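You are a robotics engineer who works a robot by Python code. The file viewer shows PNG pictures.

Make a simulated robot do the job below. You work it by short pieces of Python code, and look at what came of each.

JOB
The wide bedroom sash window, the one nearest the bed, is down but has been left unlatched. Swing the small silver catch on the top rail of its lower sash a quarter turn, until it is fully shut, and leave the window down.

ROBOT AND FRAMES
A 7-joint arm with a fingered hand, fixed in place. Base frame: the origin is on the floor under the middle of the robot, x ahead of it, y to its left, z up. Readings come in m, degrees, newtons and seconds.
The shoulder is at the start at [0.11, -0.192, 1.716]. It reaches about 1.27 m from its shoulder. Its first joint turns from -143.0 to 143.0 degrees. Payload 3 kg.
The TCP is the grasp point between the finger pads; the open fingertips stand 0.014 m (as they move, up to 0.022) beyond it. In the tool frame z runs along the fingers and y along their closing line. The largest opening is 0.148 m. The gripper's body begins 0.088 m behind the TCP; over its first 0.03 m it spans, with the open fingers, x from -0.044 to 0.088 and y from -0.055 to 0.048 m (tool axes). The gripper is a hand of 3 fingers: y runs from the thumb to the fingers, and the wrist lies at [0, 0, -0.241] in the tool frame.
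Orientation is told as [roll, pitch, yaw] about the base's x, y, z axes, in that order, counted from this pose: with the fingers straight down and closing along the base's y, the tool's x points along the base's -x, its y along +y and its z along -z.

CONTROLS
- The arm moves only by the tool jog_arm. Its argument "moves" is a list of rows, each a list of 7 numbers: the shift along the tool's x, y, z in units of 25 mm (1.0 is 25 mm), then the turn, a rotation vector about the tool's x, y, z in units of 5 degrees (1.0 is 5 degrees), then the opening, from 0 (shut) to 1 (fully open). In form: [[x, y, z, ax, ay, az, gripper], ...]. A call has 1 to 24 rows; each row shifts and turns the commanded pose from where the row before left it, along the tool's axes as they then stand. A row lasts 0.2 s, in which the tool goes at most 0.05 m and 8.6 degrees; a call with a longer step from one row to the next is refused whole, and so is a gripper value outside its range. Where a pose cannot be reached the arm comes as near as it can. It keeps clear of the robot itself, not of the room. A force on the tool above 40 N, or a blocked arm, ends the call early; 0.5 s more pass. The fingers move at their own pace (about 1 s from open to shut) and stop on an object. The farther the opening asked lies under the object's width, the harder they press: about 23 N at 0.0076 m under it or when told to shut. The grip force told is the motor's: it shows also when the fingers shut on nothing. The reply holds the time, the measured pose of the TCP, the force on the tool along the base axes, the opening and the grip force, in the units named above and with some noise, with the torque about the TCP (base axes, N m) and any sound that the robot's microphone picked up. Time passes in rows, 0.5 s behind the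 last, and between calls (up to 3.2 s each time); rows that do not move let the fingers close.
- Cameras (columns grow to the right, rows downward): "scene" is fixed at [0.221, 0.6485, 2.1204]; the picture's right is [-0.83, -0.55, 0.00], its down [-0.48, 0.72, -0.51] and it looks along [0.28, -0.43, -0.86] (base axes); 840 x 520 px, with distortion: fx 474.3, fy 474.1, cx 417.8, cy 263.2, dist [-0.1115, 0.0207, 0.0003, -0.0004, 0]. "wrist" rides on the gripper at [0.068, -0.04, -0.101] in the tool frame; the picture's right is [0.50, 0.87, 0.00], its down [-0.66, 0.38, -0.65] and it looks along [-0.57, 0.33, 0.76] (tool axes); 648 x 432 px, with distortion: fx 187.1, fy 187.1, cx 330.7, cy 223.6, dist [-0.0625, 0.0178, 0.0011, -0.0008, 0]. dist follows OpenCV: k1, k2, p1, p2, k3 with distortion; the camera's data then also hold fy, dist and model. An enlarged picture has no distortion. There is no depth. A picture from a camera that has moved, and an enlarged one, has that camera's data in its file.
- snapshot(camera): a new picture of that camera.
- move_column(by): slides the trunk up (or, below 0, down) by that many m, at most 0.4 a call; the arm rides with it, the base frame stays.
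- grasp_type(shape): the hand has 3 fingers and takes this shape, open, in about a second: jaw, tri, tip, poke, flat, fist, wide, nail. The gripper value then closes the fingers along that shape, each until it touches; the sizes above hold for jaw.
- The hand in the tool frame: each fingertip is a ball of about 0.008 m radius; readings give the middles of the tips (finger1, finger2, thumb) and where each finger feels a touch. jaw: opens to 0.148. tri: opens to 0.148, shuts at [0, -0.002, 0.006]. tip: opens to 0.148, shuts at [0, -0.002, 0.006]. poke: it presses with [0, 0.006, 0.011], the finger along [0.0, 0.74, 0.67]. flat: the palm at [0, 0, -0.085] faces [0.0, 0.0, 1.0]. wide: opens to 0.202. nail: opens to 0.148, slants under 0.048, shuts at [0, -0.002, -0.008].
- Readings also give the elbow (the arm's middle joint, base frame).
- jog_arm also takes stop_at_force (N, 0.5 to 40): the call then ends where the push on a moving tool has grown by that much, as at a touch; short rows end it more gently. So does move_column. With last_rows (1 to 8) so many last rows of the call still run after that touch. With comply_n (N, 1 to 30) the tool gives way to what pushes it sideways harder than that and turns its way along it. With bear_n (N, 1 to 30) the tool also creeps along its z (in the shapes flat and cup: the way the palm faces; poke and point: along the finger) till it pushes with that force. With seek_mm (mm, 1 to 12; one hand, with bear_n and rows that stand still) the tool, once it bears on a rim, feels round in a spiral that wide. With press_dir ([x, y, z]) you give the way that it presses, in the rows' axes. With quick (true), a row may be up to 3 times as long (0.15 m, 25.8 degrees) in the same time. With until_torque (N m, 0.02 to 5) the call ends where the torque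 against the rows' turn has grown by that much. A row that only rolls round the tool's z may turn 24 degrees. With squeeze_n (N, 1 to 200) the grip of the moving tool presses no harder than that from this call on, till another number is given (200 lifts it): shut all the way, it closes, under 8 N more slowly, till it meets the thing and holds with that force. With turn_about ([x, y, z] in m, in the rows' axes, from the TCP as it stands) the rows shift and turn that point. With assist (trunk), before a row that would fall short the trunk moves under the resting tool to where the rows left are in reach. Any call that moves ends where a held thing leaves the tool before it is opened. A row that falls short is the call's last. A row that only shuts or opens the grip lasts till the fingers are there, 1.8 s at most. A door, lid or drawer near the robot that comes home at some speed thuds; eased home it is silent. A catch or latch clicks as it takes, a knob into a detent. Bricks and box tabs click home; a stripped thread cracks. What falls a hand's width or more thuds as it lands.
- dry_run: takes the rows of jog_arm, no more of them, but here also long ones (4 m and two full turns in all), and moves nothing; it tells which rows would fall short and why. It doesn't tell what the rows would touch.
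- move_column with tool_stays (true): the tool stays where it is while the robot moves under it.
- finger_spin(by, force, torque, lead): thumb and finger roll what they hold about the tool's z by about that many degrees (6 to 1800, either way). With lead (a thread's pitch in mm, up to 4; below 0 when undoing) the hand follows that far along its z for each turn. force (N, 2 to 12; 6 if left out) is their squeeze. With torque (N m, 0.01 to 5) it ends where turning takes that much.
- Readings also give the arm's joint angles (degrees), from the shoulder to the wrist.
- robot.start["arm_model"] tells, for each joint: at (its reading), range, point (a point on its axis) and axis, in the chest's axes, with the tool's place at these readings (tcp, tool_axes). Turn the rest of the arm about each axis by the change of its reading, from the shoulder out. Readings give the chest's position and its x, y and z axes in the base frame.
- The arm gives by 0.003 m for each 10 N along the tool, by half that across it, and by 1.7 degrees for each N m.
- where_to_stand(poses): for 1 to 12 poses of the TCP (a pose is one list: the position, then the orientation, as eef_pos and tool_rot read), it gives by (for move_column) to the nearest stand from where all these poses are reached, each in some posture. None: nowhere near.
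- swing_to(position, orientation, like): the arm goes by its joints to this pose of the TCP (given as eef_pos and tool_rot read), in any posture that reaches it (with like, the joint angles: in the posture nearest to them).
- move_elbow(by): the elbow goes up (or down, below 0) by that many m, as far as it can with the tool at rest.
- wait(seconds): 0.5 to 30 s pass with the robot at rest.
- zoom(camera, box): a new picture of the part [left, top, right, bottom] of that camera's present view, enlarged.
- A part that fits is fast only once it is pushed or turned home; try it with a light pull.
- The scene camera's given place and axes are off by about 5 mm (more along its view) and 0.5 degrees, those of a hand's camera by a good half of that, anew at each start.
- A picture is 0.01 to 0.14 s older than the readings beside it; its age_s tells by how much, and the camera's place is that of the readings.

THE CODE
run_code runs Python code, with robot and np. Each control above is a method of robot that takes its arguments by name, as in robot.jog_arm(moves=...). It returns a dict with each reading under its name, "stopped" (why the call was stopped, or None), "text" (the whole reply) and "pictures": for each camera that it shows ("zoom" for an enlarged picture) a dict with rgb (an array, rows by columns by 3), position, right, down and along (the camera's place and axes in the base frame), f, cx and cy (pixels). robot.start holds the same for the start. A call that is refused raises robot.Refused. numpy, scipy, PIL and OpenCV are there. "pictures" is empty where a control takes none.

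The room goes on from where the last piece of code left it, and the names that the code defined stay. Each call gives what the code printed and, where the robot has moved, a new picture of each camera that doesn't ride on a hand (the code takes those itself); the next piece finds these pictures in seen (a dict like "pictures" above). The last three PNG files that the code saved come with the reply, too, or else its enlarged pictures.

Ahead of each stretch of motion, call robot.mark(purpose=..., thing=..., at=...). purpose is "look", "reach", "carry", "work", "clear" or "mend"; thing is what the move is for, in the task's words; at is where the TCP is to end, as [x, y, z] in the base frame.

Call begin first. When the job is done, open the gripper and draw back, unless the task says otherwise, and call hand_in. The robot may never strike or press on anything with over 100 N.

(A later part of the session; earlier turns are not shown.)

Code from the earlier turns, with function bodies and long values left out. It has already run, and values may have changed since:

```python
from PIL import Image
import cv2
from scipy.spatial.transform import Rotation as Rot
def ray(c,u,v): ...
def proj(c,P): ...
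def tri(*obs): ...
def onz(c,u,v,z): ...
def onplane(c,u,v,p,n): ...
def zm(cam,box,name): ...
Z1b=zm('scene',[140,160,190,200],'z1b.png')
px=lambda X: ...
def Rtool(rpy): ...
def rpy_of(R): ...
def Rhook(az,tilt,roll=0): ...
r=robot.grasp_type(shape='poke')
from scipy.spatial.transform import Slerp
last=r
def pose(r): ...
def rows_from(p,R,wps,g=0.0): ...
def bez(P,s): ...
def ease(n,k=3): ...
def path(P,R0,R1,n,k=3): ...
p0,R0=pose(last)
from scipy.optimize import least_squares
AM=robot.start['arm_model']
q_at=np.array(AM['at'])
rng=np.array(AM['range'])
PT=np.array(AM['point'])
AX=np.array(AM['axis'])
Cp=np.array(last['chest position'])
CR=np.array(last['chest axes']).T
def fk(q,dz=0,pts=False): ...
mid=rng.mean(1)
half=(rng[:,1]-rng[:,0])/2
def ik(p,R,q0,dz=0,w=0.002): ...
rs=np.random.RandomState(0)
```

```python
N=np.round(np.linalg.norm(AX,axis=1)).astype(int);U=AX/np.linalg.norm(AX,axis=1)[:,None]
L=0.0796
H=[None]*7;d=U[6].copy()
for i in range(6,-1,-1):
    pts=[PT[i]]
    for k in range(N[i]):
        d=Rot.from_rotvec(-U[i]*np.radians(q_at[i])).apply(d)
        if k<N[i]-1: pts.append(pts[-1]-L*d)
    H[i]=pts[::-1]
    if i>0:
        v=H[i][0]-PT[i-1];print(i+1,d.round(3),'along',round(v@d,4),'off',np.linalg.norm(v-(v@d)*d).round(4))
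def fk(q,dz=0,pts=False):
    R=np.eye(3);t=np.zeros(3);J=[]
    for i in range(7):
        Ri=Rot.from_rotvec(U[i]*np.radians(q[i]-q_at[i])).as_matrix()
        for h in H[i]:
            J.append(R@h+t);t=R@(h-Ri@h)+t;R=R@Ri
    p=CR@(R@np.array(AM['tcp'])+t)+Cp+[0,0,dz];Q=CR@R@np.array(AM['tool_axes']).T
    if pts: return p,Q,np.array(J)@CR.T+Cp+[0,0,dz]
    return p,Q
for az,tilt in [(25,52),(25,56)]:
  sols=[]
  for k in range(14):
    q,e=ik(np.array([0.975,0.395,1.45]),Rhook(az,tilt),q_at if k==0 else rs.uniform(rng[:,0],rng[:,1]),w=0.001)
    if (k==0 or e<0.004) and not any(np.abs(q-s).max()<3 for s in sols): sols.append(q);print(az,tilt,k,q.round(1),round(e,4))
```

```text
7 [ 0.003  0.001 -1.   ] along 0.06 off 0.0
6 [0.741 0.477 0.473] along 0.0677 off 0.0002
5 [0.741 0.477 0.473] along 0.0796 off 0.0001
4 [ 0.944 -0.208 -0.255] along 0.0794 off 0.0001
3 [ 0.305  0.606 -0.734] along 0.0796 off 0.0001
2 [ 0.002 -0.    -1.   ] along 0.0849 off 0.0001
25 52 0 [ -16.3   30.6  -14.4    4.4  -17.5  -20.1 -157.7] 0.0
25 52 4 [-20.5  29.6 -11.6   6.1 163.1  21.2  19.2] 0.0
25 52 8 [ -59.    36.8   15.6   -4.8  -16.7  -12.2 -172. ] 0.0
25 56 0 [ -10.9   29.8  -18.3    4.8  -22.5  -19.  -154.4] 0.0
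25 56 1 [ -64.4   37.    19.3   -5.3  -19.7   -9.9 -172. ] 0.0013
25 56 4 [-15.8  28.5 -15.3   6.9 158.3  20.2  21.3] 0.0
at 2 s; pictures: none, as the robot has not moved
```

```python
R1=Rhook(22,54)
pA=np.array([0.90,0.36,1.515])
qA,e=ik(pA,R1,np.array([-16.3,30.6,-14.4,4.4,-17.5,-20.1,-157.7]),w=0.001);print(qA.round(1),e)
for P in ([0.96,0.39,1.49],[0.975,0.395,1.445],[0.95,0.39,1.445],[0.928,0.415,1.445]):
    q,e=ik(np.array(P),R1,qA,w=0.001);print(P,q.round(1),round(e,4))
q0=np.array(last['joint angles']);q0[5]=-38.9
wp=[]
for s in ease(20):
    q=q0+(qA-q0)*s;p,Q,J=fk(q,pts=True);Q=Rot.from_matrix(Q).as_matrix();wp.append((p,Q));print(p.round(3),rpy_of(Q).round(0),J[:,0].max().round(3),J[:,2].max().round(3))
rows=rows_from(p0,R0,wp)
print(np.linalg.norm(np.array(rows)[:,:3],axis=1).max(),np.linalg.norm(np.array(rows)[:,3:6],axis=1).max())
ext=[(np.array(q),R1) for q in ([0.96,0.39,1.49],[0.98,0.40,1.445],[0.95,0.39,1.445],[0.928,0.42,1.445])]
print(robot.dry_run(moves=rows_from(p0,R0,wp+ext))['text'])
```

```text
[  -7.1   26.2  -25.3   12.9  -33.6  -27.7 -161. ] 5.4985151085351666e-06
[0.96, 0.39, 1.49] [ -13.3   30.2  -17.6    6.3  -22.9  -22.3 -153.9] 0.0
[0.975, 0.395, 1.445] [ -15.6   30.1  -15.7    4.6  -23.2  -19.9 -152.3] 0.0
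[0.95, 0.39, 1.445] [  -9.    28.8  -21.1    6.4  -27.6  -21.6 -151.3] 0.0
[0.928, 0.415, 1.445] [ -11.6   28.6  -21.1    6.7  -29.8  -22.1 -149.5] 0.0
[0.749 0.093 1.133] [ 1. -1.  2.] 0.746 1.716
[0.756 0.102 1.122] [ 2. -1.  5.] 0.753 1.716
[0.767 0.117 1.11 ] [ 3. -2. 10.] 0.762 1.716
[0.777 0.133 1.102] [ 4. -3. 15.] 0.77 1.716
[0.788 0.151 1.098] [ 5. -5. 20.] 0.778 1.716
[0.8   0.171 1.1  ] [ 5. -7. 25.] 0.785 1.716
[0.812 0.191 1.106] [  4. -10.  31.] 0.792 1.716
[0.824 0.211 1.117] [  3. -12.  37.] 0.799 1.716
[0.837 0.231 1.134] [  0. -15.  43.] 0.804 1.716
[0.85  0.25  1.155] [ -3. -17.  50.] 0.809 1.716
[0.863 0.268 1.181] [ -7. -19.  57.] 0.813 1.716
[0.875 0.285 1.211] [-12. -21.  65.] 0.815 1.716
[0.886 0.301 1.246] [-17. -21.  73.] 0.816 1.716
[0.896 0.315 1.284] [-24. -21.  80.] 0.815 1.716
[0.903 0.327 1.326] [-30. -19.  88.] 0.811 1.716
[0.907 0.337 1.371] [-37. -16.  95.] 0.804 1.716
[0.909 0.346 1.418] [-43. -12. 102.] 0.794 1.716
[0.907 0.354 1.466] [-49.  -6. 107.] 0.781 1.716
[0.903 0.358 1.499] [-52.  -2. 111.] 0.77 1.716
[0.9   0.36  1.515] [-54.  -0. 112.] 0.764 1.716
1.9577623369504862 1.8335995269295025
every row is in reach
fingertips at the last pose, as now bent (base frame): [[0.906, 0.397, 1.456], [0.893, 0.424, 1.457], [0.929, 0.422, 1.44]]
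at 2 s; pictures: scene
```

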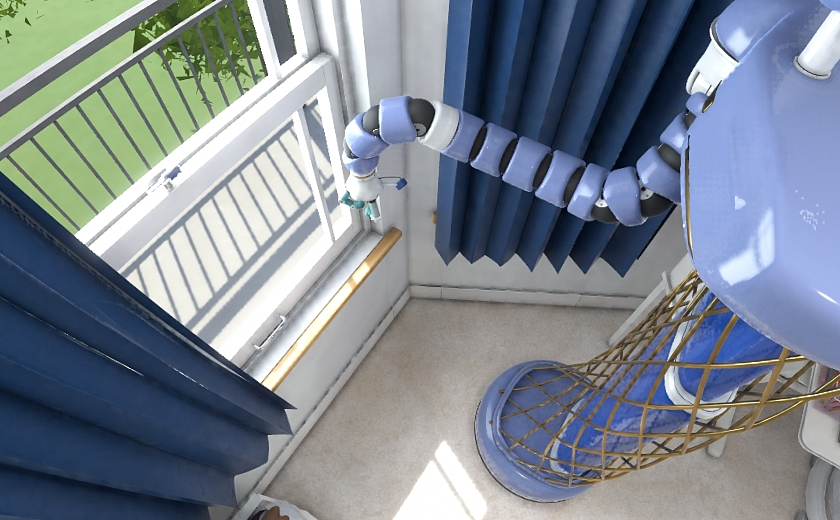

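```python
HP=np.array([[0,0.003,0.007],[0.06,0.034,-0.03],[-0.06,0.034,-0.03],[0,-0.04,-0.03],[0.085,-0.05,-0.101],[0.035,0.02,-0.02],[-0.035,0.02,-0.02]])
pA=np.array([0.905,0.36,1.515])
qA,e=ik(pA,R1,qA,w=0.001)
ss=np.linspace(0,1,17)
def cost(x):
    C=[q0,x[:7],x[7:14],qA];out=[];ps=[];Qs=[]
    for s in ss:
        q=bez(C,s);p,Q=fk(q);ps.append(p);Qs.append(Q)
        hp=p+HP@Q.T
        lim=0.865+0.06*np.clip((hp[:,2]-1.46)/0.045,0,1)
        out+=list(5*np.maximum(hp[:,0]-lim,0))
        out+=list(0.3*np.maximum(np.abs(q-mid)-(half-1.0*min(s*5,1)),0))
    out+=list(np.diff(ps,axis=0).ravel()*3)
    out+=list(np.concatenate([Rot.from_matrix(a.T@b).as_rotvec() for a,b in zip(Qs,Qs[1:])])*0.8)
    out+=list(0.0005*(x-x0))
    return np.array(out)
x0=np.r_[q0+(qA-q0)/3,q0+(qA-q0)*2/3]
s_=least_squares(cost,x0,max_nfev=40);C=[q0,s_.x[:7],s_.x[7:],qA]
sd=np.linspace(0,1,200);F=[fk(bez(C,s)) for s in sd]
ln=np.r_[0,np.cumsum([max(np.linalg.norm(b[0]-a[0])/0.05,Rot.from_matrix(a[1].T@b[1]).magnitude()/np.radians(8.6)) for a,b in zip(F,F[1:])])]
print(ln[-1])
wp=[]
for u in ease(24):
    q=bez(C,np.interp(u*ln[-1],ln,sd));p,Q=fk(q);Q=Rot.from_matrix(Q).as_matrix();wp.append((p,Q));print(p.round(3),rpy_of(Q).round(0),(p+HP@Q.T)[:,0].max().round(3),q.round(0))
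rows=rows_from(p0,R0,wp)
print(np.linalg.norm(np.array(rows)[:,:3],axis=1).max(),np.linalg.norm(np.array(rows)[:,3:6],axis=1).max())
print(robot.dry_run(moves=rows)['text'])
```

```text
14.086818127974754
[0.751 0.093 1.145] [ 1. -2.  1.] 0.809 [-63.  14.  35.  15.  51. -39. -58.]
[0.76  0.101 1.155] [ 0. -5.  4.] 0.815 [-63.  15.  34.  16.  49. -39. -61.]
[0.772 0.113 1.17 ] [-1. -8.  8.] 0.822 [-63.  15.  34.  16.  45. -38. -64.]
[0.782 0.126 1.183] [ -3. -11.  13.] 0.826 [-63.  15.  33.  17.  41. -38. -68.]
[0.791 0.14  1.197] [ -5. -13.  18.] 0.829 [-63.  16.  31.  17.  37. -38. -72.]
[0.799 0.155 1.21 ] [ -7. -15.  23.] 0.831 [-63.  16.  30.  18.  33. -38. -77.]
[0.805 0.17  1.223] [-10. -17.  28.] 0.831 [-62.  17.  28.  18.  28. -38. -81.]
[0.811 0.186 1.238] [-13. -18.  34.] 0.831 [-61.  17.  26.  19.  22. -38. -86.]
[0.816 0.202 1.253] [-17. -19.  39.] 0.829 [-61.  18.  24.  19.  17. -38. -92.]
[0.82  0.219 1.27 ] [-20. -19.  45.] 0.83 [-59.  18.  21.  19.  11. -38. -97.]
[0.824 0.236 1.289] [-23. -19.  51.] 0.834 [ -58.   19.   19.   20.    5.  -38. -103.]
[0.827 0.252 1.309] [-27. -19.  56.] 0.838 [ -56.   19.   15.   20.   -2.  -38. -110.]
[0.83  0.267 1.33 ] [-30. -18.  62.] 0.841 [ -54.   20.   12.   20.   -8.  -38. -116.]
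[0.834 0.281 1.353] [-32. -16.  67.] 0.845 [ -51.   21.    8.   20.  -15.  -37. -123.]
[0.839 0.293 1.375] [-35. -15.  72.] 0.85 [ -47.   21.    4.   20.  -21.  -37. -129.]
[0.846 0.304 1.398] [-38. -13.  78.] 0.857 [ -43.   22.   -0.   19.  -25.  -36. -135.]
[0.854 0.314 1.421] [-40. -11.  83.] 0.864 [ -39.   23.   -4.   19.  -29.  -35. -141.]
[0.863 0.322 1.442] [-42.  -9.  88.] 0.872 [ -34.   23.   -8.   18.  -32.  -34. -145.]
[0.873 0.331 1.462] [-45.  -8.  93.] 0.88 [ -30.   24.  -12.   17.  -34.  -33. -149.]
[0.882 0.338 1.481] [-47.  -6.  98.] 0.888 [ -24.   25.  -15.   16.  -35.  -32. -153.]
[0.891 0.346 1.496] [-50.  -4. 102.] 0.894 [ -19.   25.  -18.   15.  -35.  -31. -156.]
[0.899 0.354 1.508] [-52.  -2. 107.] 0.902 [ -13.   26.  -22.   14.  -34.  -29. -158.]
[0.903 0.358 1.514] [-53.  -1. 110.] 0.907 [  -9.   26.  -24.   13.  -33.  -28. -160.]
[0.905 0.36  1.515] [-54.  -0. 112.] 0.909 [  -7.   27.  -25.   12.  -33.  -27. -160.]
1.0639165742201735 1.1013565609259486
every row is in reach
fingertips at the last pose, as now bent (base frame): [[0.883, 0.337, 1.526], [0.87, 0.364, 1.527], [0.906, 0.362, 1.509]]
at 2 s; pictures: scene
```

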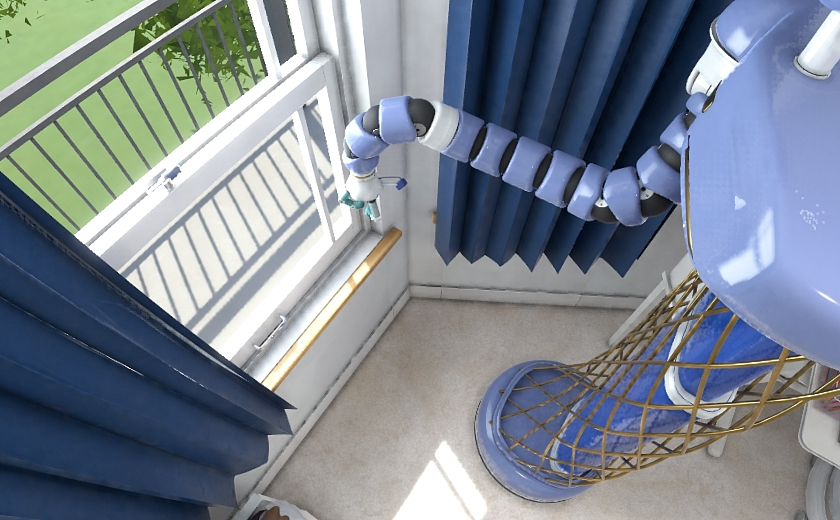

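```python
robot.mark(purpose='reach',thing='silver catch on the top rail of the lower sash',at=[float(v) for v in pA])
rows=rows_from(p0,R0,wp,g=1.0)
last=robot.jog_arm(moves=rows);print(last['text'])
W2=robot.snapshot(camera='wrist')['pictures']['wrist']
Image.fromarray(W2['rgb']).resize((1296,864),Image.LANCZOS).save('w2.png')
print(proj(W2,[[0.958,0.4265,1.44]]))
```

```text
t: 7.8
eef_pos: [0.9032, 0.3621, 1.5146]
tool_rot: [-53.9, 0.1, 111.8]
wrist_force: [0.4, 0.5, 0.1]
ft_torque: [-0.01, -0.02, 0.01]
finger_gap: 0.0
gripper_force: 0.1
shape: poke
fingertips: [[0.0156, 0.009, -0.0324], [-0.0167, 0.0089, -0.0322], [-0.0001, 0.0001, 0.0061]]
joint angles: [-64.7, 25.4, 19.7, 14.8, 1.6, -28.1, -170.6]
elbow: [0.5061, 0.1556, 1.5345]
joints allow a turn about the tool's z of: [350.0, 0.0]
trunk travel left (down, up): [-0.834, 0.056]
chest position: [0.0032, 0.0001, 1.6338]
chest axes: [[1.0, 0.0, -0.0017], [0.0, 1.0, -0.0003], [0.0017, 0.0003, 1.0]]
[[326.92021758 189.26941353]]
at 8 s; pictures: scene, w2.png
```

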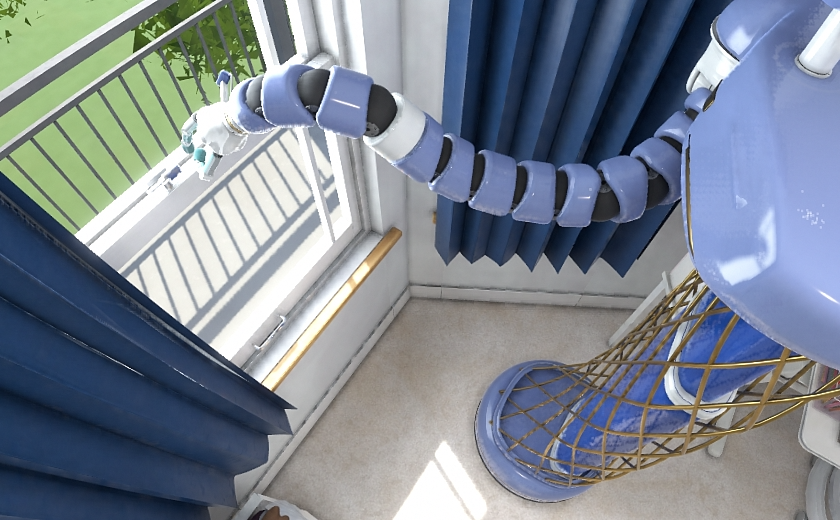

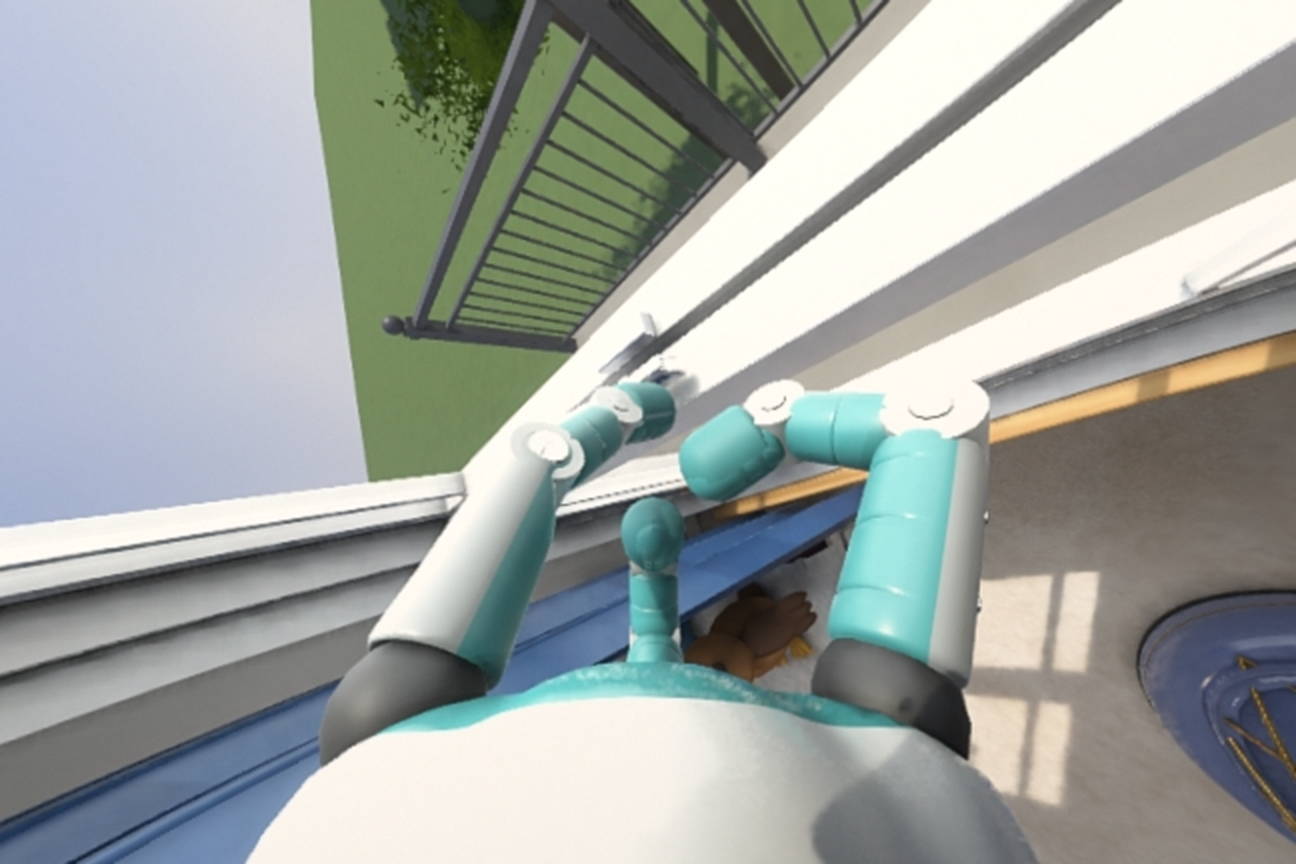

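```python
Y2=zm('wrist',[285,145,375,205],'y2.png')
im=Y2['rgb'].astype(float)/255
Image.fromarray((im**2.2*255).astype('uint8')).resize((1296,872),Image.BICUBIC).save('y2g.png')
Z2=zm('scene',[135,100,275,200],'z2.png')
print(Y2['rgb'].shape,{k:v for k,v in Y2.items() if k!='rgb'})
```

```text
(436, 648, 3) {'position': array([0.8737, 0.2768, 1.6079]), 'right': array([-0.2874, -0.6545, -0.6994]), 'down': array([-0.9411,  0.3286,  0.0793]), 'along': array([ 0.1779,  0.6809, -0.7104]), 'f': 1328.1, 'cx': 328.6, 'cy': 567.7, 'age_s': 0.031}
at 8 s; pictures: y2.png, y2g.png, z2.png
```

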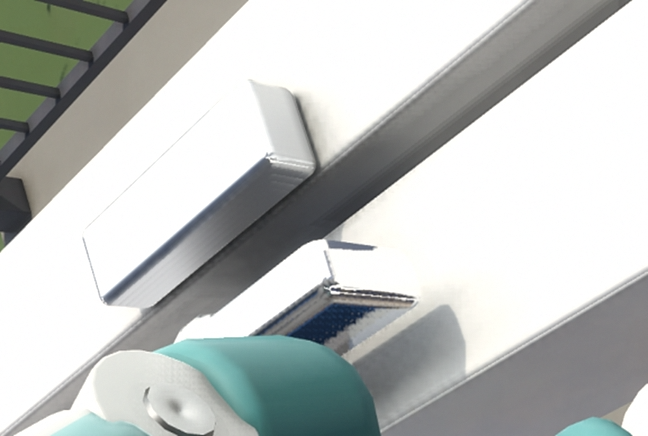

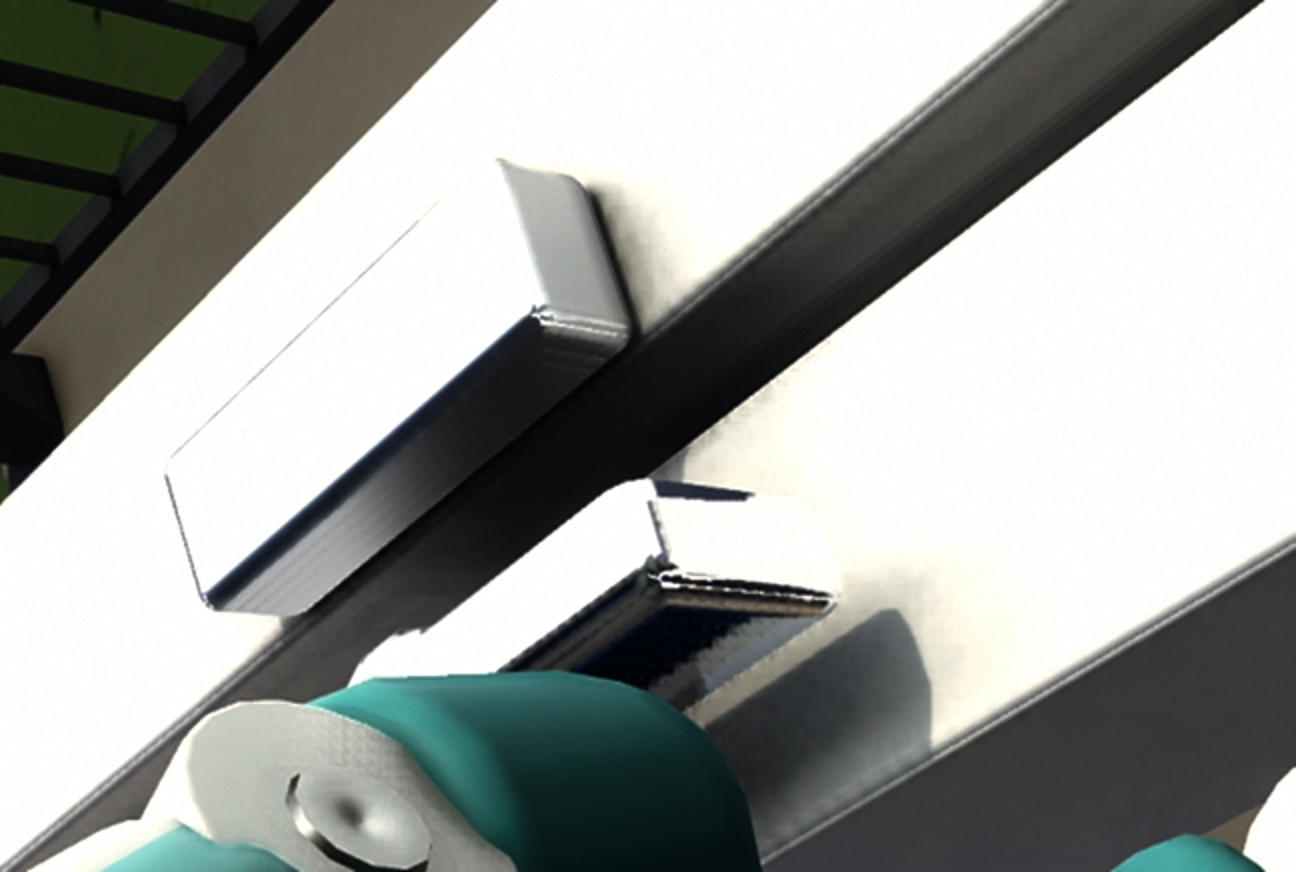

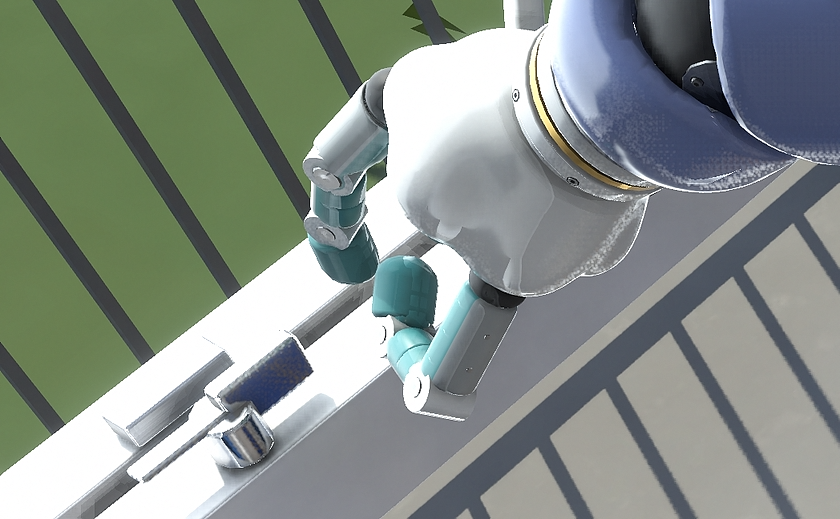

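```python
pairs=dict(tab_top=((590,70),(329,289)),tab_bot=((644,157),(416,301)),k_tr=((422,103),(270,157)),k_br=((444,137),(314,167)),k_tl=((170,305),(105,302)),k_back_l=((111,262),(84,237)),k_back_r=((362,71),(250,80)))
for n,(a,b) in pairs.items():
    P,e=tri((Z1b,*a),(Y2,*b));print(n,P.round(4),e)
p,R=pose(last);tips=p+np.array(last['fingertips'])@R.T
print(tips)
def overlay(c,pts,rad,name,crop=None,sc=1):
    im=cv2.resize(np.ascontiguousarray(c['rgb']),None,fx=sc,fy=sc,interpolation=cv2.INTER_CUBIC)
    for P in pts:
        u=(proj(c,P)[0]+0.5)*sc-0.5;rr=rad*c['f']/((P-c['position'])@c['along'])*sc
        cv2.circle(im,(int(u[0]),int(u[1])),int(rr),(255,0,0),1);cv2.circle(im,(int(u[0]),int(u[1])),2,(255,0,0),-1)
    if crop: im=im[crop[1]*sc:crop[3]*sc,crop[0]*sc:crop[2]*sc]
    Image.fromarray(im).save(name)
overlay(Z2,tips,0.008,'o1.png',crop=(200,120,560,460),sc=3)
Y3=robot.zoom(camera='wrist',box=[260,170,420,290])['pictures']['zoom']
overlay(Y3,tips,0.008,'o2.png',sc=2)
print(proj(Z2,tips),proj(Y3,tips))
```

```text
tab_top [0.9442 0.3947 1.4639] [0.0037, 0.0037]
tab_bot [0.9441 0.3951 1.4443] [0.0034, 0.0034]
k_tr [0.9758 0.4085 1.4511] [0.0045, 0.0045]
k_br [0.9759 0.4083 1.4422] [0.0035, 0.0035]
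k_tl [0.9744 0.4574 1.4524] [0.0045, 0.0045]
k_back_l [0.9875 0.4569 1.4535] [0.0045, 0.0045]
k_back_r [0.9903 0.4086 1.45  ] [0.0046, 0.0046]
[[0.87975541 0.33594353 1.52644526]
 [0.86796502 0.36601541 1.52635185]
 [0.9076868  0.36399539 1.51092493]]
[[450.35271098 184.52461391]
 [411.07670325 247.88196593]
 [356.73943095 231.59217242]] [[400.15981211 243.87466324]
 [290.85116851 354.98473028]
 [294.09806034 140.30862463]]
at 8 s; pictures: o1.png, o2.png
```

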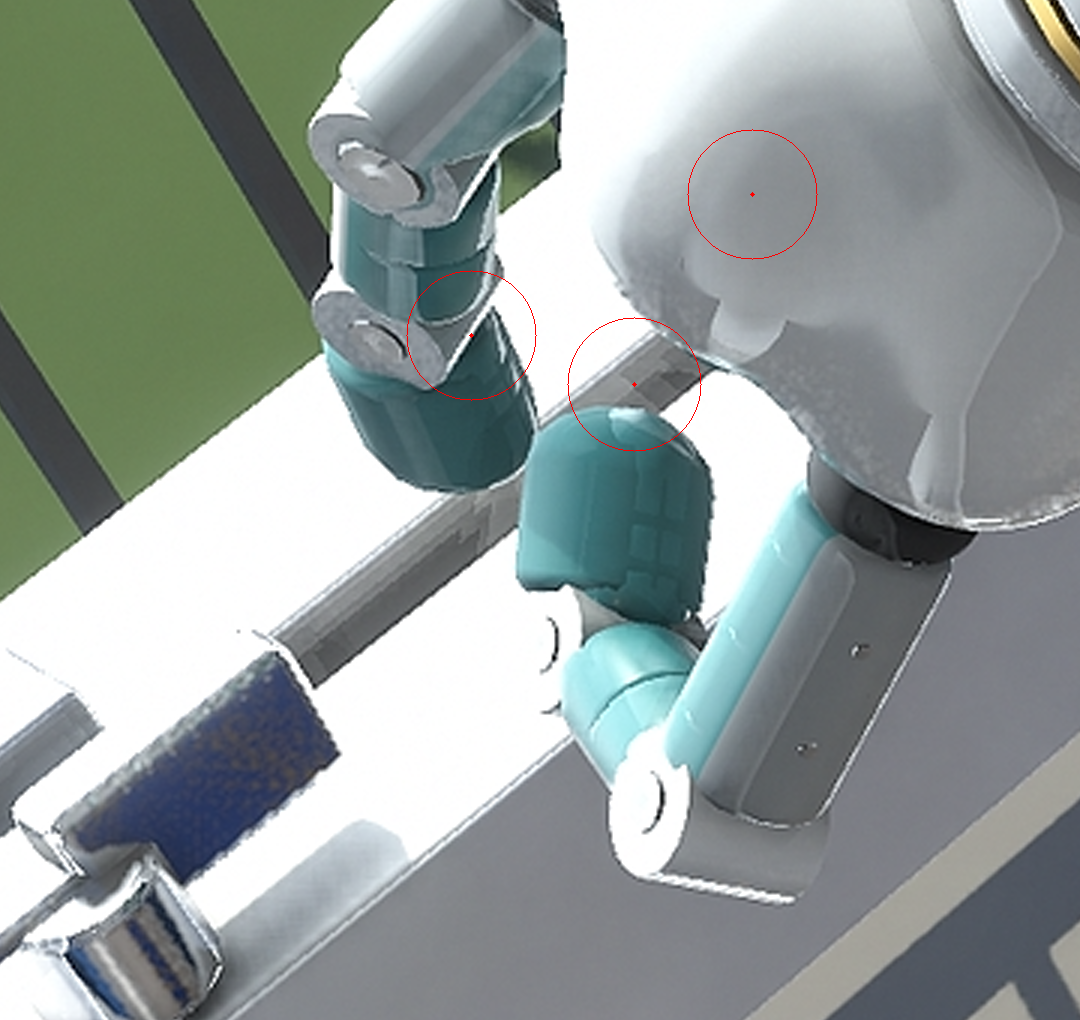

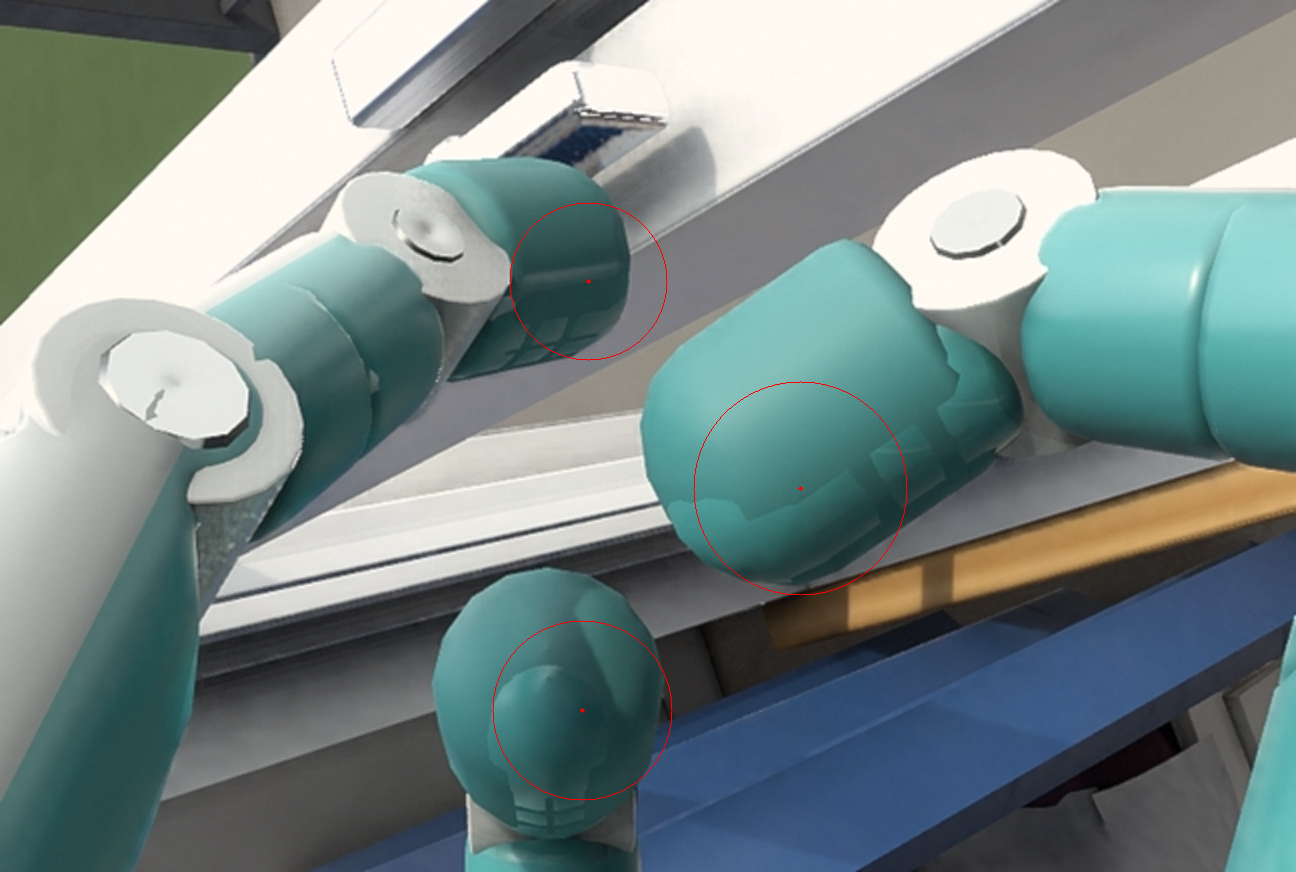

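```python
def corr(c,dr,dd):
    c=dict(c);c['position']=c['position']+dr*c['right']+dd*c['down'];return c
dep=(tips[2]-Z2['position'])@Z2['along'];sc=(5.3/Z2['f']*dep,-30/Z2['f']*dep);print(sc)
ws=[]
for t,o in zip(tips,[(755,476),(548,700),(552,272)]):
    u=proj(Y3,t)[0];dp=(t-Y3['position'])@Y3['along'];ws.append((u-(np.array(o)+.5)/2+.5)/Y3['f']*dp)
print(ws);wc=np.mean(ws,0)
cs=lambda c:corr(c,*sc);cw=lambda c:corr(c,*wc)
G={}
for n,(a,b) in pairs.items():
    P,e=tri((cs(Z1b),*a),(cw(Y2),*b));G[n]=P;print(n,P.round(4),e)
zt=G['tab_top'][2]
print('tab top back corner',onz(cw(Y2),322,240,zt).round(4),onz(cs(Z1b),562,53,zt).round(4))
print('tab inner',onz(cs(Z1b),405,226,zt).round(4),onz(cs(Z1b),371,208,zt).round(4))
zr=zt-0.029
for n,(u,v) in dict(b1=(544,335),b2=(520,380),b3=(470,402),b4=(420,398),b5=(392,378),front=(333,518),back=(107,517),back2=(750,4)).items():
    print(n,onz(cs(Z1b),u,v,zr).round(4))
for n,(u,v) in dict(front=(647,270),front2=(383,431),back=(630,2),back2=(330,236),up=(530,0),upb=(246,0),upb2=(0,252)).items():
    print(n,onz(cw(Y2),u,v,zr).round(4))
```

```text
(np.float64(0.001956715358042072), np.float64(-0.011075747309672104))
[array([0.00341081, 0.00091184]), array([0.00301935, 0.00092423]), array([0.00369793, 0.00091876])]
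tab_top [0.9401 0.3865 1.4724] [0.0005, 0.0005]
tab_bot [0.9398 0.387  1.4536] [0.0005, 0.0005]
k_tr [0.971  0.4005 1.4595] [0.0007, 0.0007]
k_br [0.9709 0.4003 1.451 ] [0.0001, 0.0001]
k_tl [0.9709 0.4487 1.4593] [0.0006, 0.0006]
k_back_l [0.9837 0.4483 1.4603] [0.0004, 0.0004]
k_back_r [0.9851 0.4007 1.4584] [0.0006, 0.0006]
tab top back corner [0.9473 0.3855 1.4724] [0.9457 0.3865 1.4724]
tab inner [0.9384 0.423  1.4724] [0.9454 0.4234 1.4724]
b1 [0.935  0.4164 1.4434]
b2 [0.9311 0.4245 1.4434]
b3 [0.9341 0.4317 1.4434]
b4 [0.9411 0.4354 1.4434]
b5 [0.9478 0.4351 1.4434]
front [0.9338 0.4583 1.4434]
back [0.9623 0.477  1.4434]
back2 [0.9608 0.3515 1.4434]
front [0.9298 0.3564 1.4434]
front2 [0.929  0.4095 1.4434]
back [0.9641 0.3454 1.4434]
back2 [0.9634 0.4076 1.4434]
up [0.9742 0.359  1.4434]
upb [1.0103 0.4094 1.4434]
upb2 [1.0097 0.4979 1.4434]
at 8 s; pictures: none, as the robot has not moved
```

```python
p,R=pose(last);c=cw(W2)
def in_tool(u,v,n,w):
    o,d=ray(c,u,v);o=R.T@(o-p);d=R.T@d;n=np.array(n);return o+d*(w-o@n)/(d@n)-w*n
for w in (0.007,0.009,0.011):
    print(w,'f1 mid',in_tool(466,201.3,[0.5,-0.866,0],w).round(4),'rim',in_tool(466,188,[0.5,-0.866,0],w).round(4),'dist',in_tool(386,199.3,[0.5,-0.866,0],w).round(4),'th mid',in_tool(273.5,222,[1.,0,0],w).round(4),'th dist',in_tool(308,202,[1.,0,0],w).round(4))
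for nm,a,b in [('th mid',(324,177),(175/2,382/2)),('th dist',(326,234),(430/2,232/2))]:
    print(nm,'caps are on opposite sides')
# left knuckle cap from scene, on its plane
cz=cs(Z2)
def in_tool_s(u,v,n,w):
    o,d=ray(cz,u,v);o=R.T@(o-p);d=R.T@d;n=np.array(n);return o+d*(w-o@n)/(d@n)-w*n
print('f2 mid',in_tool_s(416,387,[-0.5,-0.866,0],0.009).round(4),'th mid',in_tool_s(325,177,[-1.,0,0],0.009).round(4),'th dist',in_tool_s(326,234,[-1.,0,0],0.009).round(4))
```

```text
0.007 f1 mid [ 0.0581  0.0335 -0.0448] rim [ 0.0612  0.0354 -0.0378] dist [ 0.0343  0.0198 -0.0231] th mid [-0.     -0.0322 -0.0367] th dist [-0.     -0.0171 -0.0092]
0.009 f1 mid [ 0.0574  0.0331 -0.0468] rim [ 0.0604  0.0349 -0.04  ] dist [ 0.0344  0.0198 -0.0258] th mid [ 0.     -0.0324 -0.0388] th dist [ 0.     -0.0177 -0.0122]
0.011 f1 mid [ 0.0566  0.0327 -0.0487] rim [ 0.0596  0.0344 -0.0422] dist [ 0.0344  0.0199 -0.0285] th mid [ 0.     -0.0325 -0.041 ] th dist [-0.     -0.0184 -0.0152]
th mid caps are on opposite sides
th dist caps are on opposite sides
f2 mid [-0.0568  0.0328 -0.05  ] th mid [ 0.     -0.0317 -0.0408] th dist [ 0.     -0.0158 -0.0122]
at 8 s; pictures: none, as the robot has not moved
```

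```python
TIP=np.array([0,0.0001,0.0061])
R2=Rhook(21,51)
tcp=lambda t,R=R2:np.array(t)-R@TIP
PV=np.array([0.9437,0.4225]);ZT=1.464
def arc(phi,r=0.029,off=0.0145):
    a=np.radians(phi);u=np.array([-np.sin(a),-np.cos(a)]);n=np.array([np.cos(a),-np.sin(a)])
    return np.r_[PV+r*u+off*n,ZT]
p,R=pose(last)
hov=tcp([0.9615,0.392,1.489])
wp=path([p,[hov[0]-0.005,hov[1]-0.003,p[2]],hov],R,R2,6,k=2)
ext=[(tcp([0.9615,0.392,ZT]),R2)]+[(tcp(arc(f)),R2) for f in range(0,101,10)]
print(robot.dry_run(moves=rows_from(p,R,wp+ext,1.0))['text'])
```

```text
every row is in reach
fingertips at the last pose, as now bent (base frame): [[0.885, 0.385, 1.482], [0.873, 0.416, 1.482], [0.912, 0.413, 1.465]]
at 8 s; pictures: scene
```

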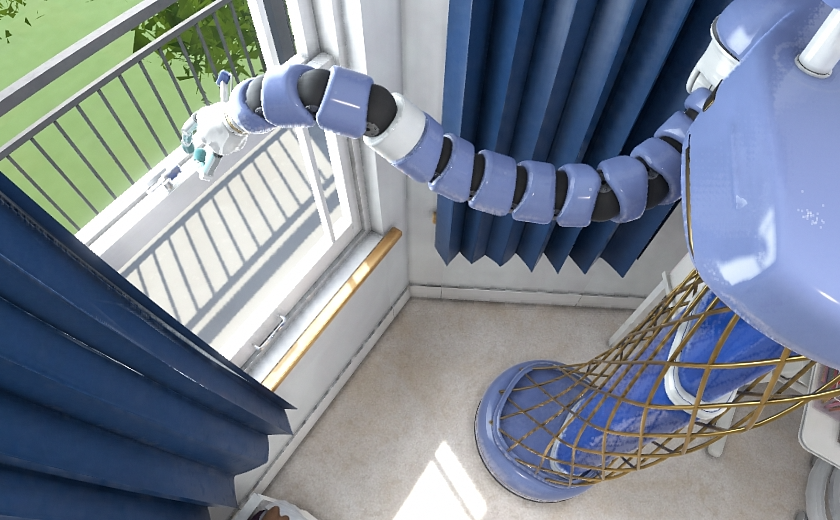

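```python
robot.mark(purpose='reach',thing='silver catch on the top rail of the lower sash',at=[float(v) for v in tcp([0.9615,0.392,ZT])])
last=robot.jog_arm(moves=rows_from(p,R,wp,1.0));print(last['text']);print('aim',hov,rpy_of(R2))
p,R=pose(last);tips=p+np.array(last['fingertips'])@R.T;print(tips)
Y4=robot.zoom(camera='wrist',box=[270,140,400,230])['pictures']['zoom']
overlay(cw(Y4),list(G.values()),0.001,'o3.png',sc=2)
Z4=robot.zoom(camera='scene',box=[125,125,225,205])['pictures']['zoom']
overlay(cs(Z4),[tips[2],np.array([0.9615,0.392,ZT])],0.008,'o4.png',sc=2)
```

```text
t: 9.5
eef_pos: [0.9576, 0.3891, 1.4937]
tool_rot: [-51.2, 0.2, 111.3]
wrist_force: [-0.1, 0.2, -0.2]
ft_torque: [-0.01, 0.02, -0.03]
finger_gap: 0.0
gripper_force: 0.0
shape: poke
fingertips: [[0.0156, 0.009, -0.0324], [-0.0167, 0.0089, -0.0322], [-0.0001, 0.0001, 0.0061]]
joint angles: [-61.3, 30.8, 15.4, 6.1, -9.0, -21.9, -171.7]
elbow: [0.5234, 0.189, 1.5973]
joints allow a turn about the tool's z of: [340.0, 0.0]
trunk travel left (down, up): [-0.834, 0.056]
chest position: [0.0035, 0.0004, 1.6338]
chest axes: [[1.0, 0.0, -0.0019], [0.0, 1.0, -0.0004], [0.0019, 0.0004, 1.0]]
aim [0.95713303 0.39032368 1.49291657] [-51.   0. 111.]
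[[0.93446991 0.3633881  1.5070423 ]
 [0.92294063 0.39356077 1.50688216]
 [0.96193946 0.39088461 1.48979946]]
at 9 s; pictures: scene, o3.png, o4.png
```

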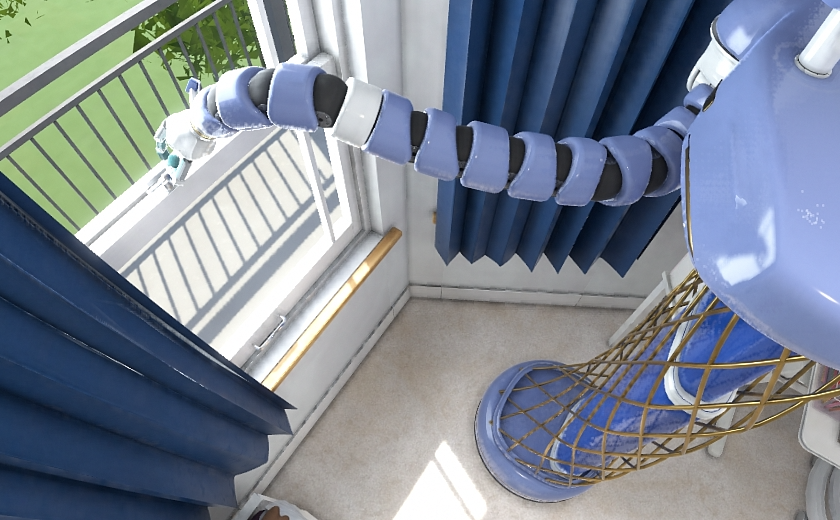

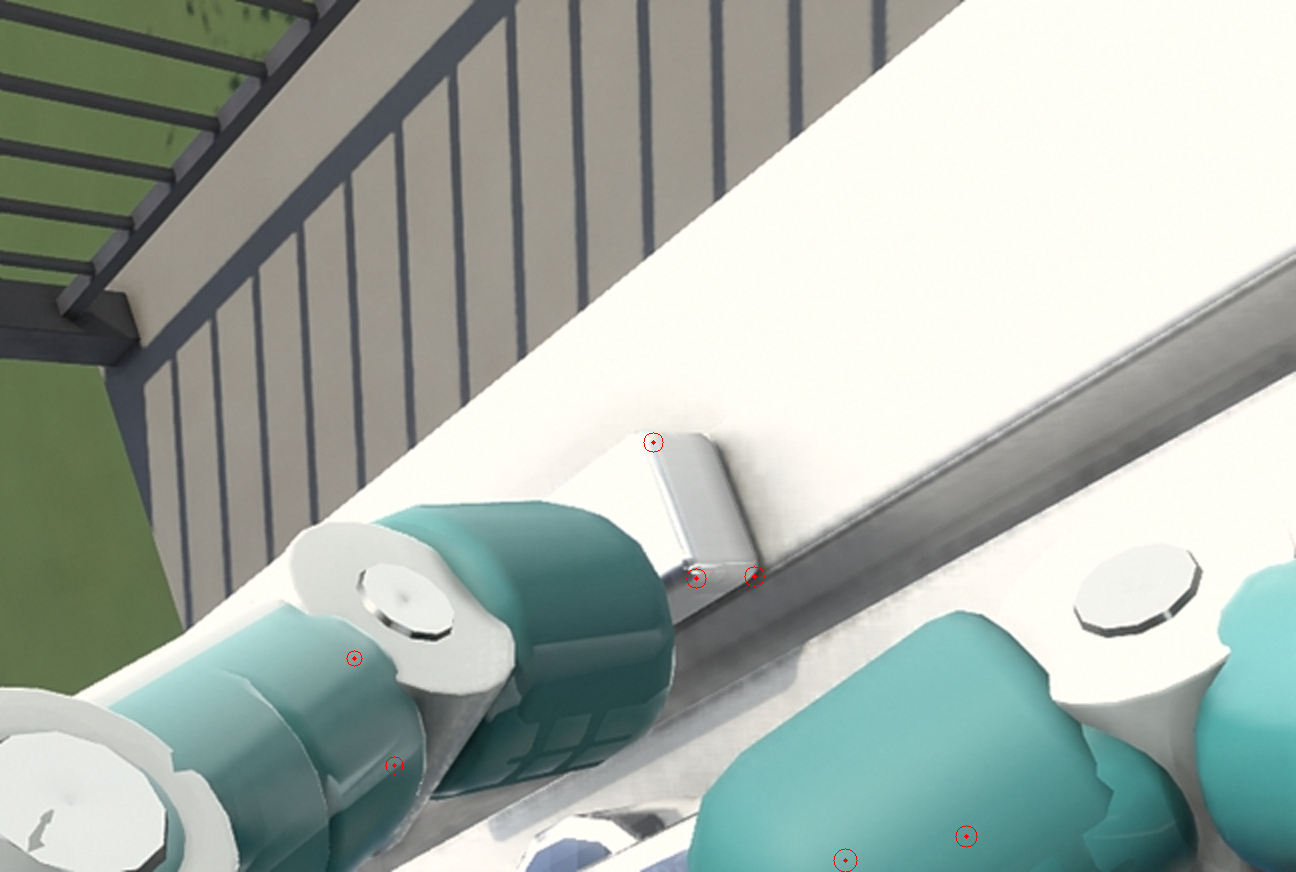

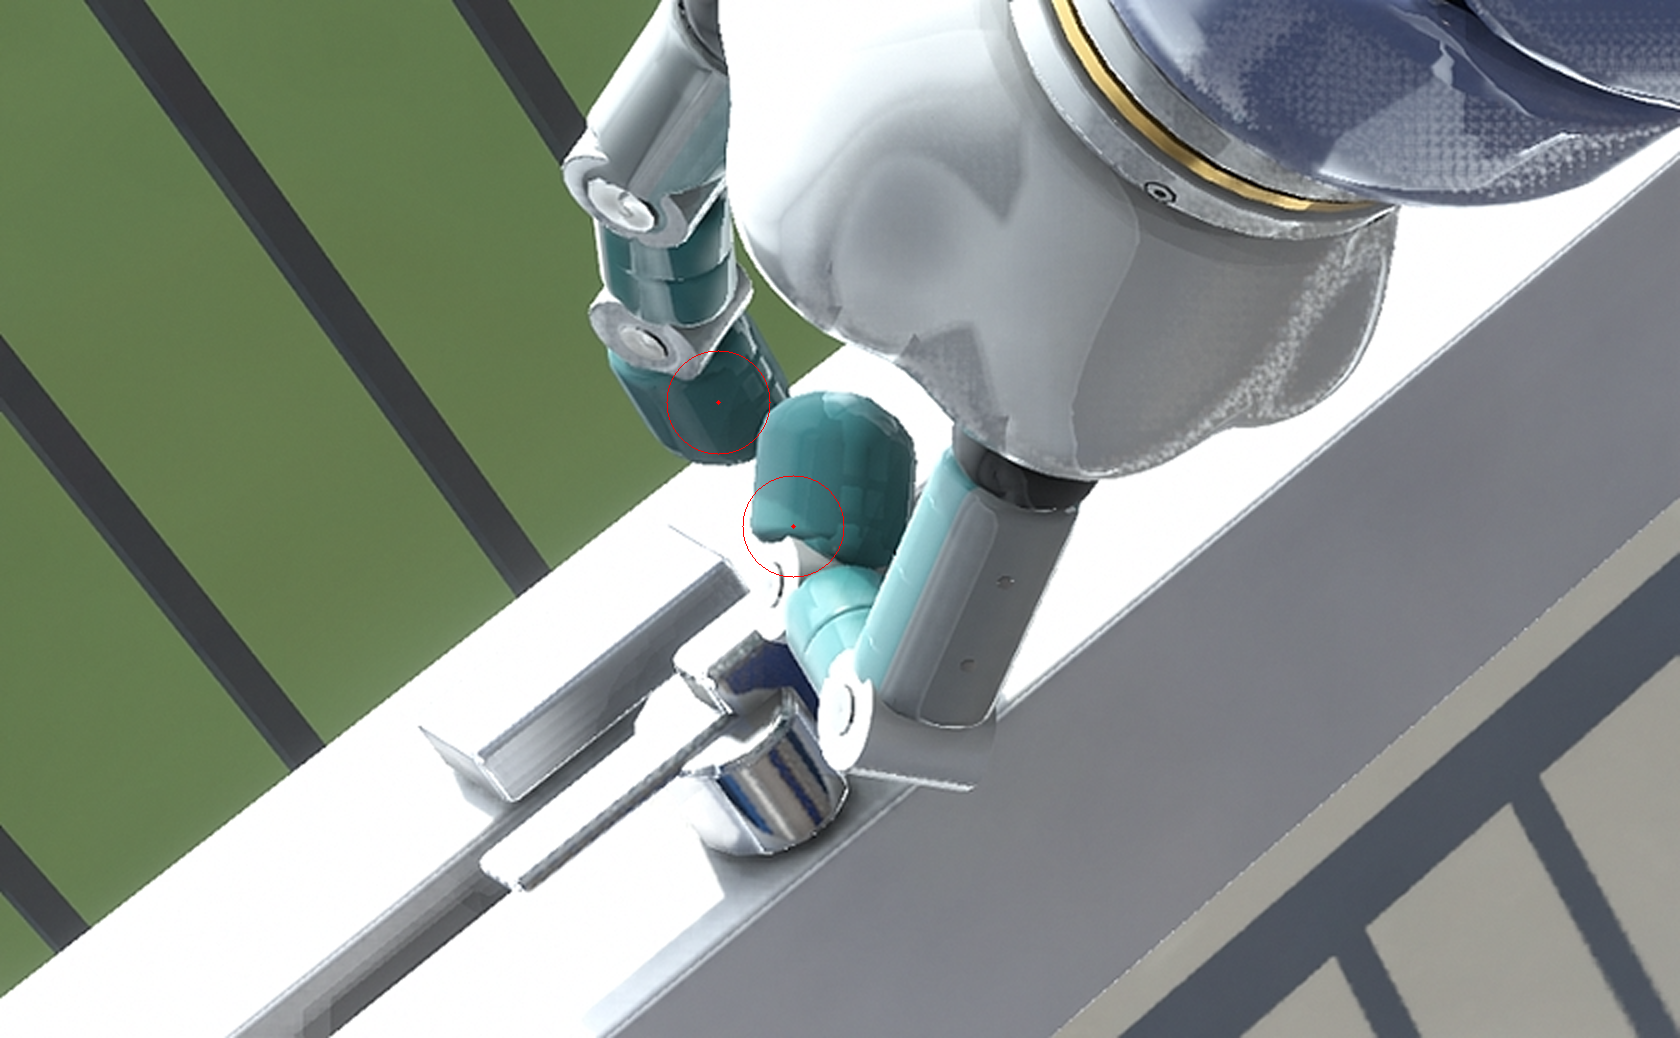

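```python
p,R=pose(last)
goal=tcp([0.9615,0.3922,ZT],R)
wp=[(p+(goal-p)*s,R) for s in np.linspace(0,1,7)[1:]]
last=robot.jog_arm(moves=rows_from(p,R,wp,1.0),stop_at_force=4);print(last['text']);print('aim',goal)
p,R=pose(last);tips=p+np.array(last['fingertips'])@R.T;print(tips)
Y5=robot.zoom(camera='wrist',box=[260,150,410,270])['pictures']['zoom']
overlay(cw(Y5),list(G.values()),0.001,'o3.png',sc=2)
Z5=zm('scene',[125,135,225,205],'z5.png')
```

```text
t: 11.1
eef_pos: [0.9574, 0.3922, 1.4688]
tool_rot: [-51.3, 0.2, 111.3]
wrist_force: [-0.6, 0.8, 0.6]
ft_torque: [-0.01, 0.0, 0.01]
finger_gap: 0.0
gripper_force: 0.2
shape: poke
fingertips: [[0.0156, 0.009, -0.0324], [-0.0167, 0.0089, -0.0322], [-0.0001, 0.0001, 0.0061]]
joint angles: [-61.1, 29.9, 15.3, 6.4, -8.0, -21.5, -170.7]
elbow: [0.5224, 0.1856, 1.5754]
joints allow a turn about the tool's z of: [340.0, 0.0]
trunk travel left (down, up): [-0.834, 0.056]
chest position: [0.0035, 0.0004, 1.6338]
chest axes: [[1.0, 0.0, -0.0019], [0.0, 1.0, -0.0004], [0.0019, 0.0004, 1.0]]
aim [0.95712421 0.39050856 1.46790019]
[[0.93424841 0.36647951 1.48208836]
 [0.92271921 0.39665221 1.48192861]
 [0.96174579 0.3939871  1.46490765]]
at 11 s; pictures: scene, o3.png, z5.png
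```

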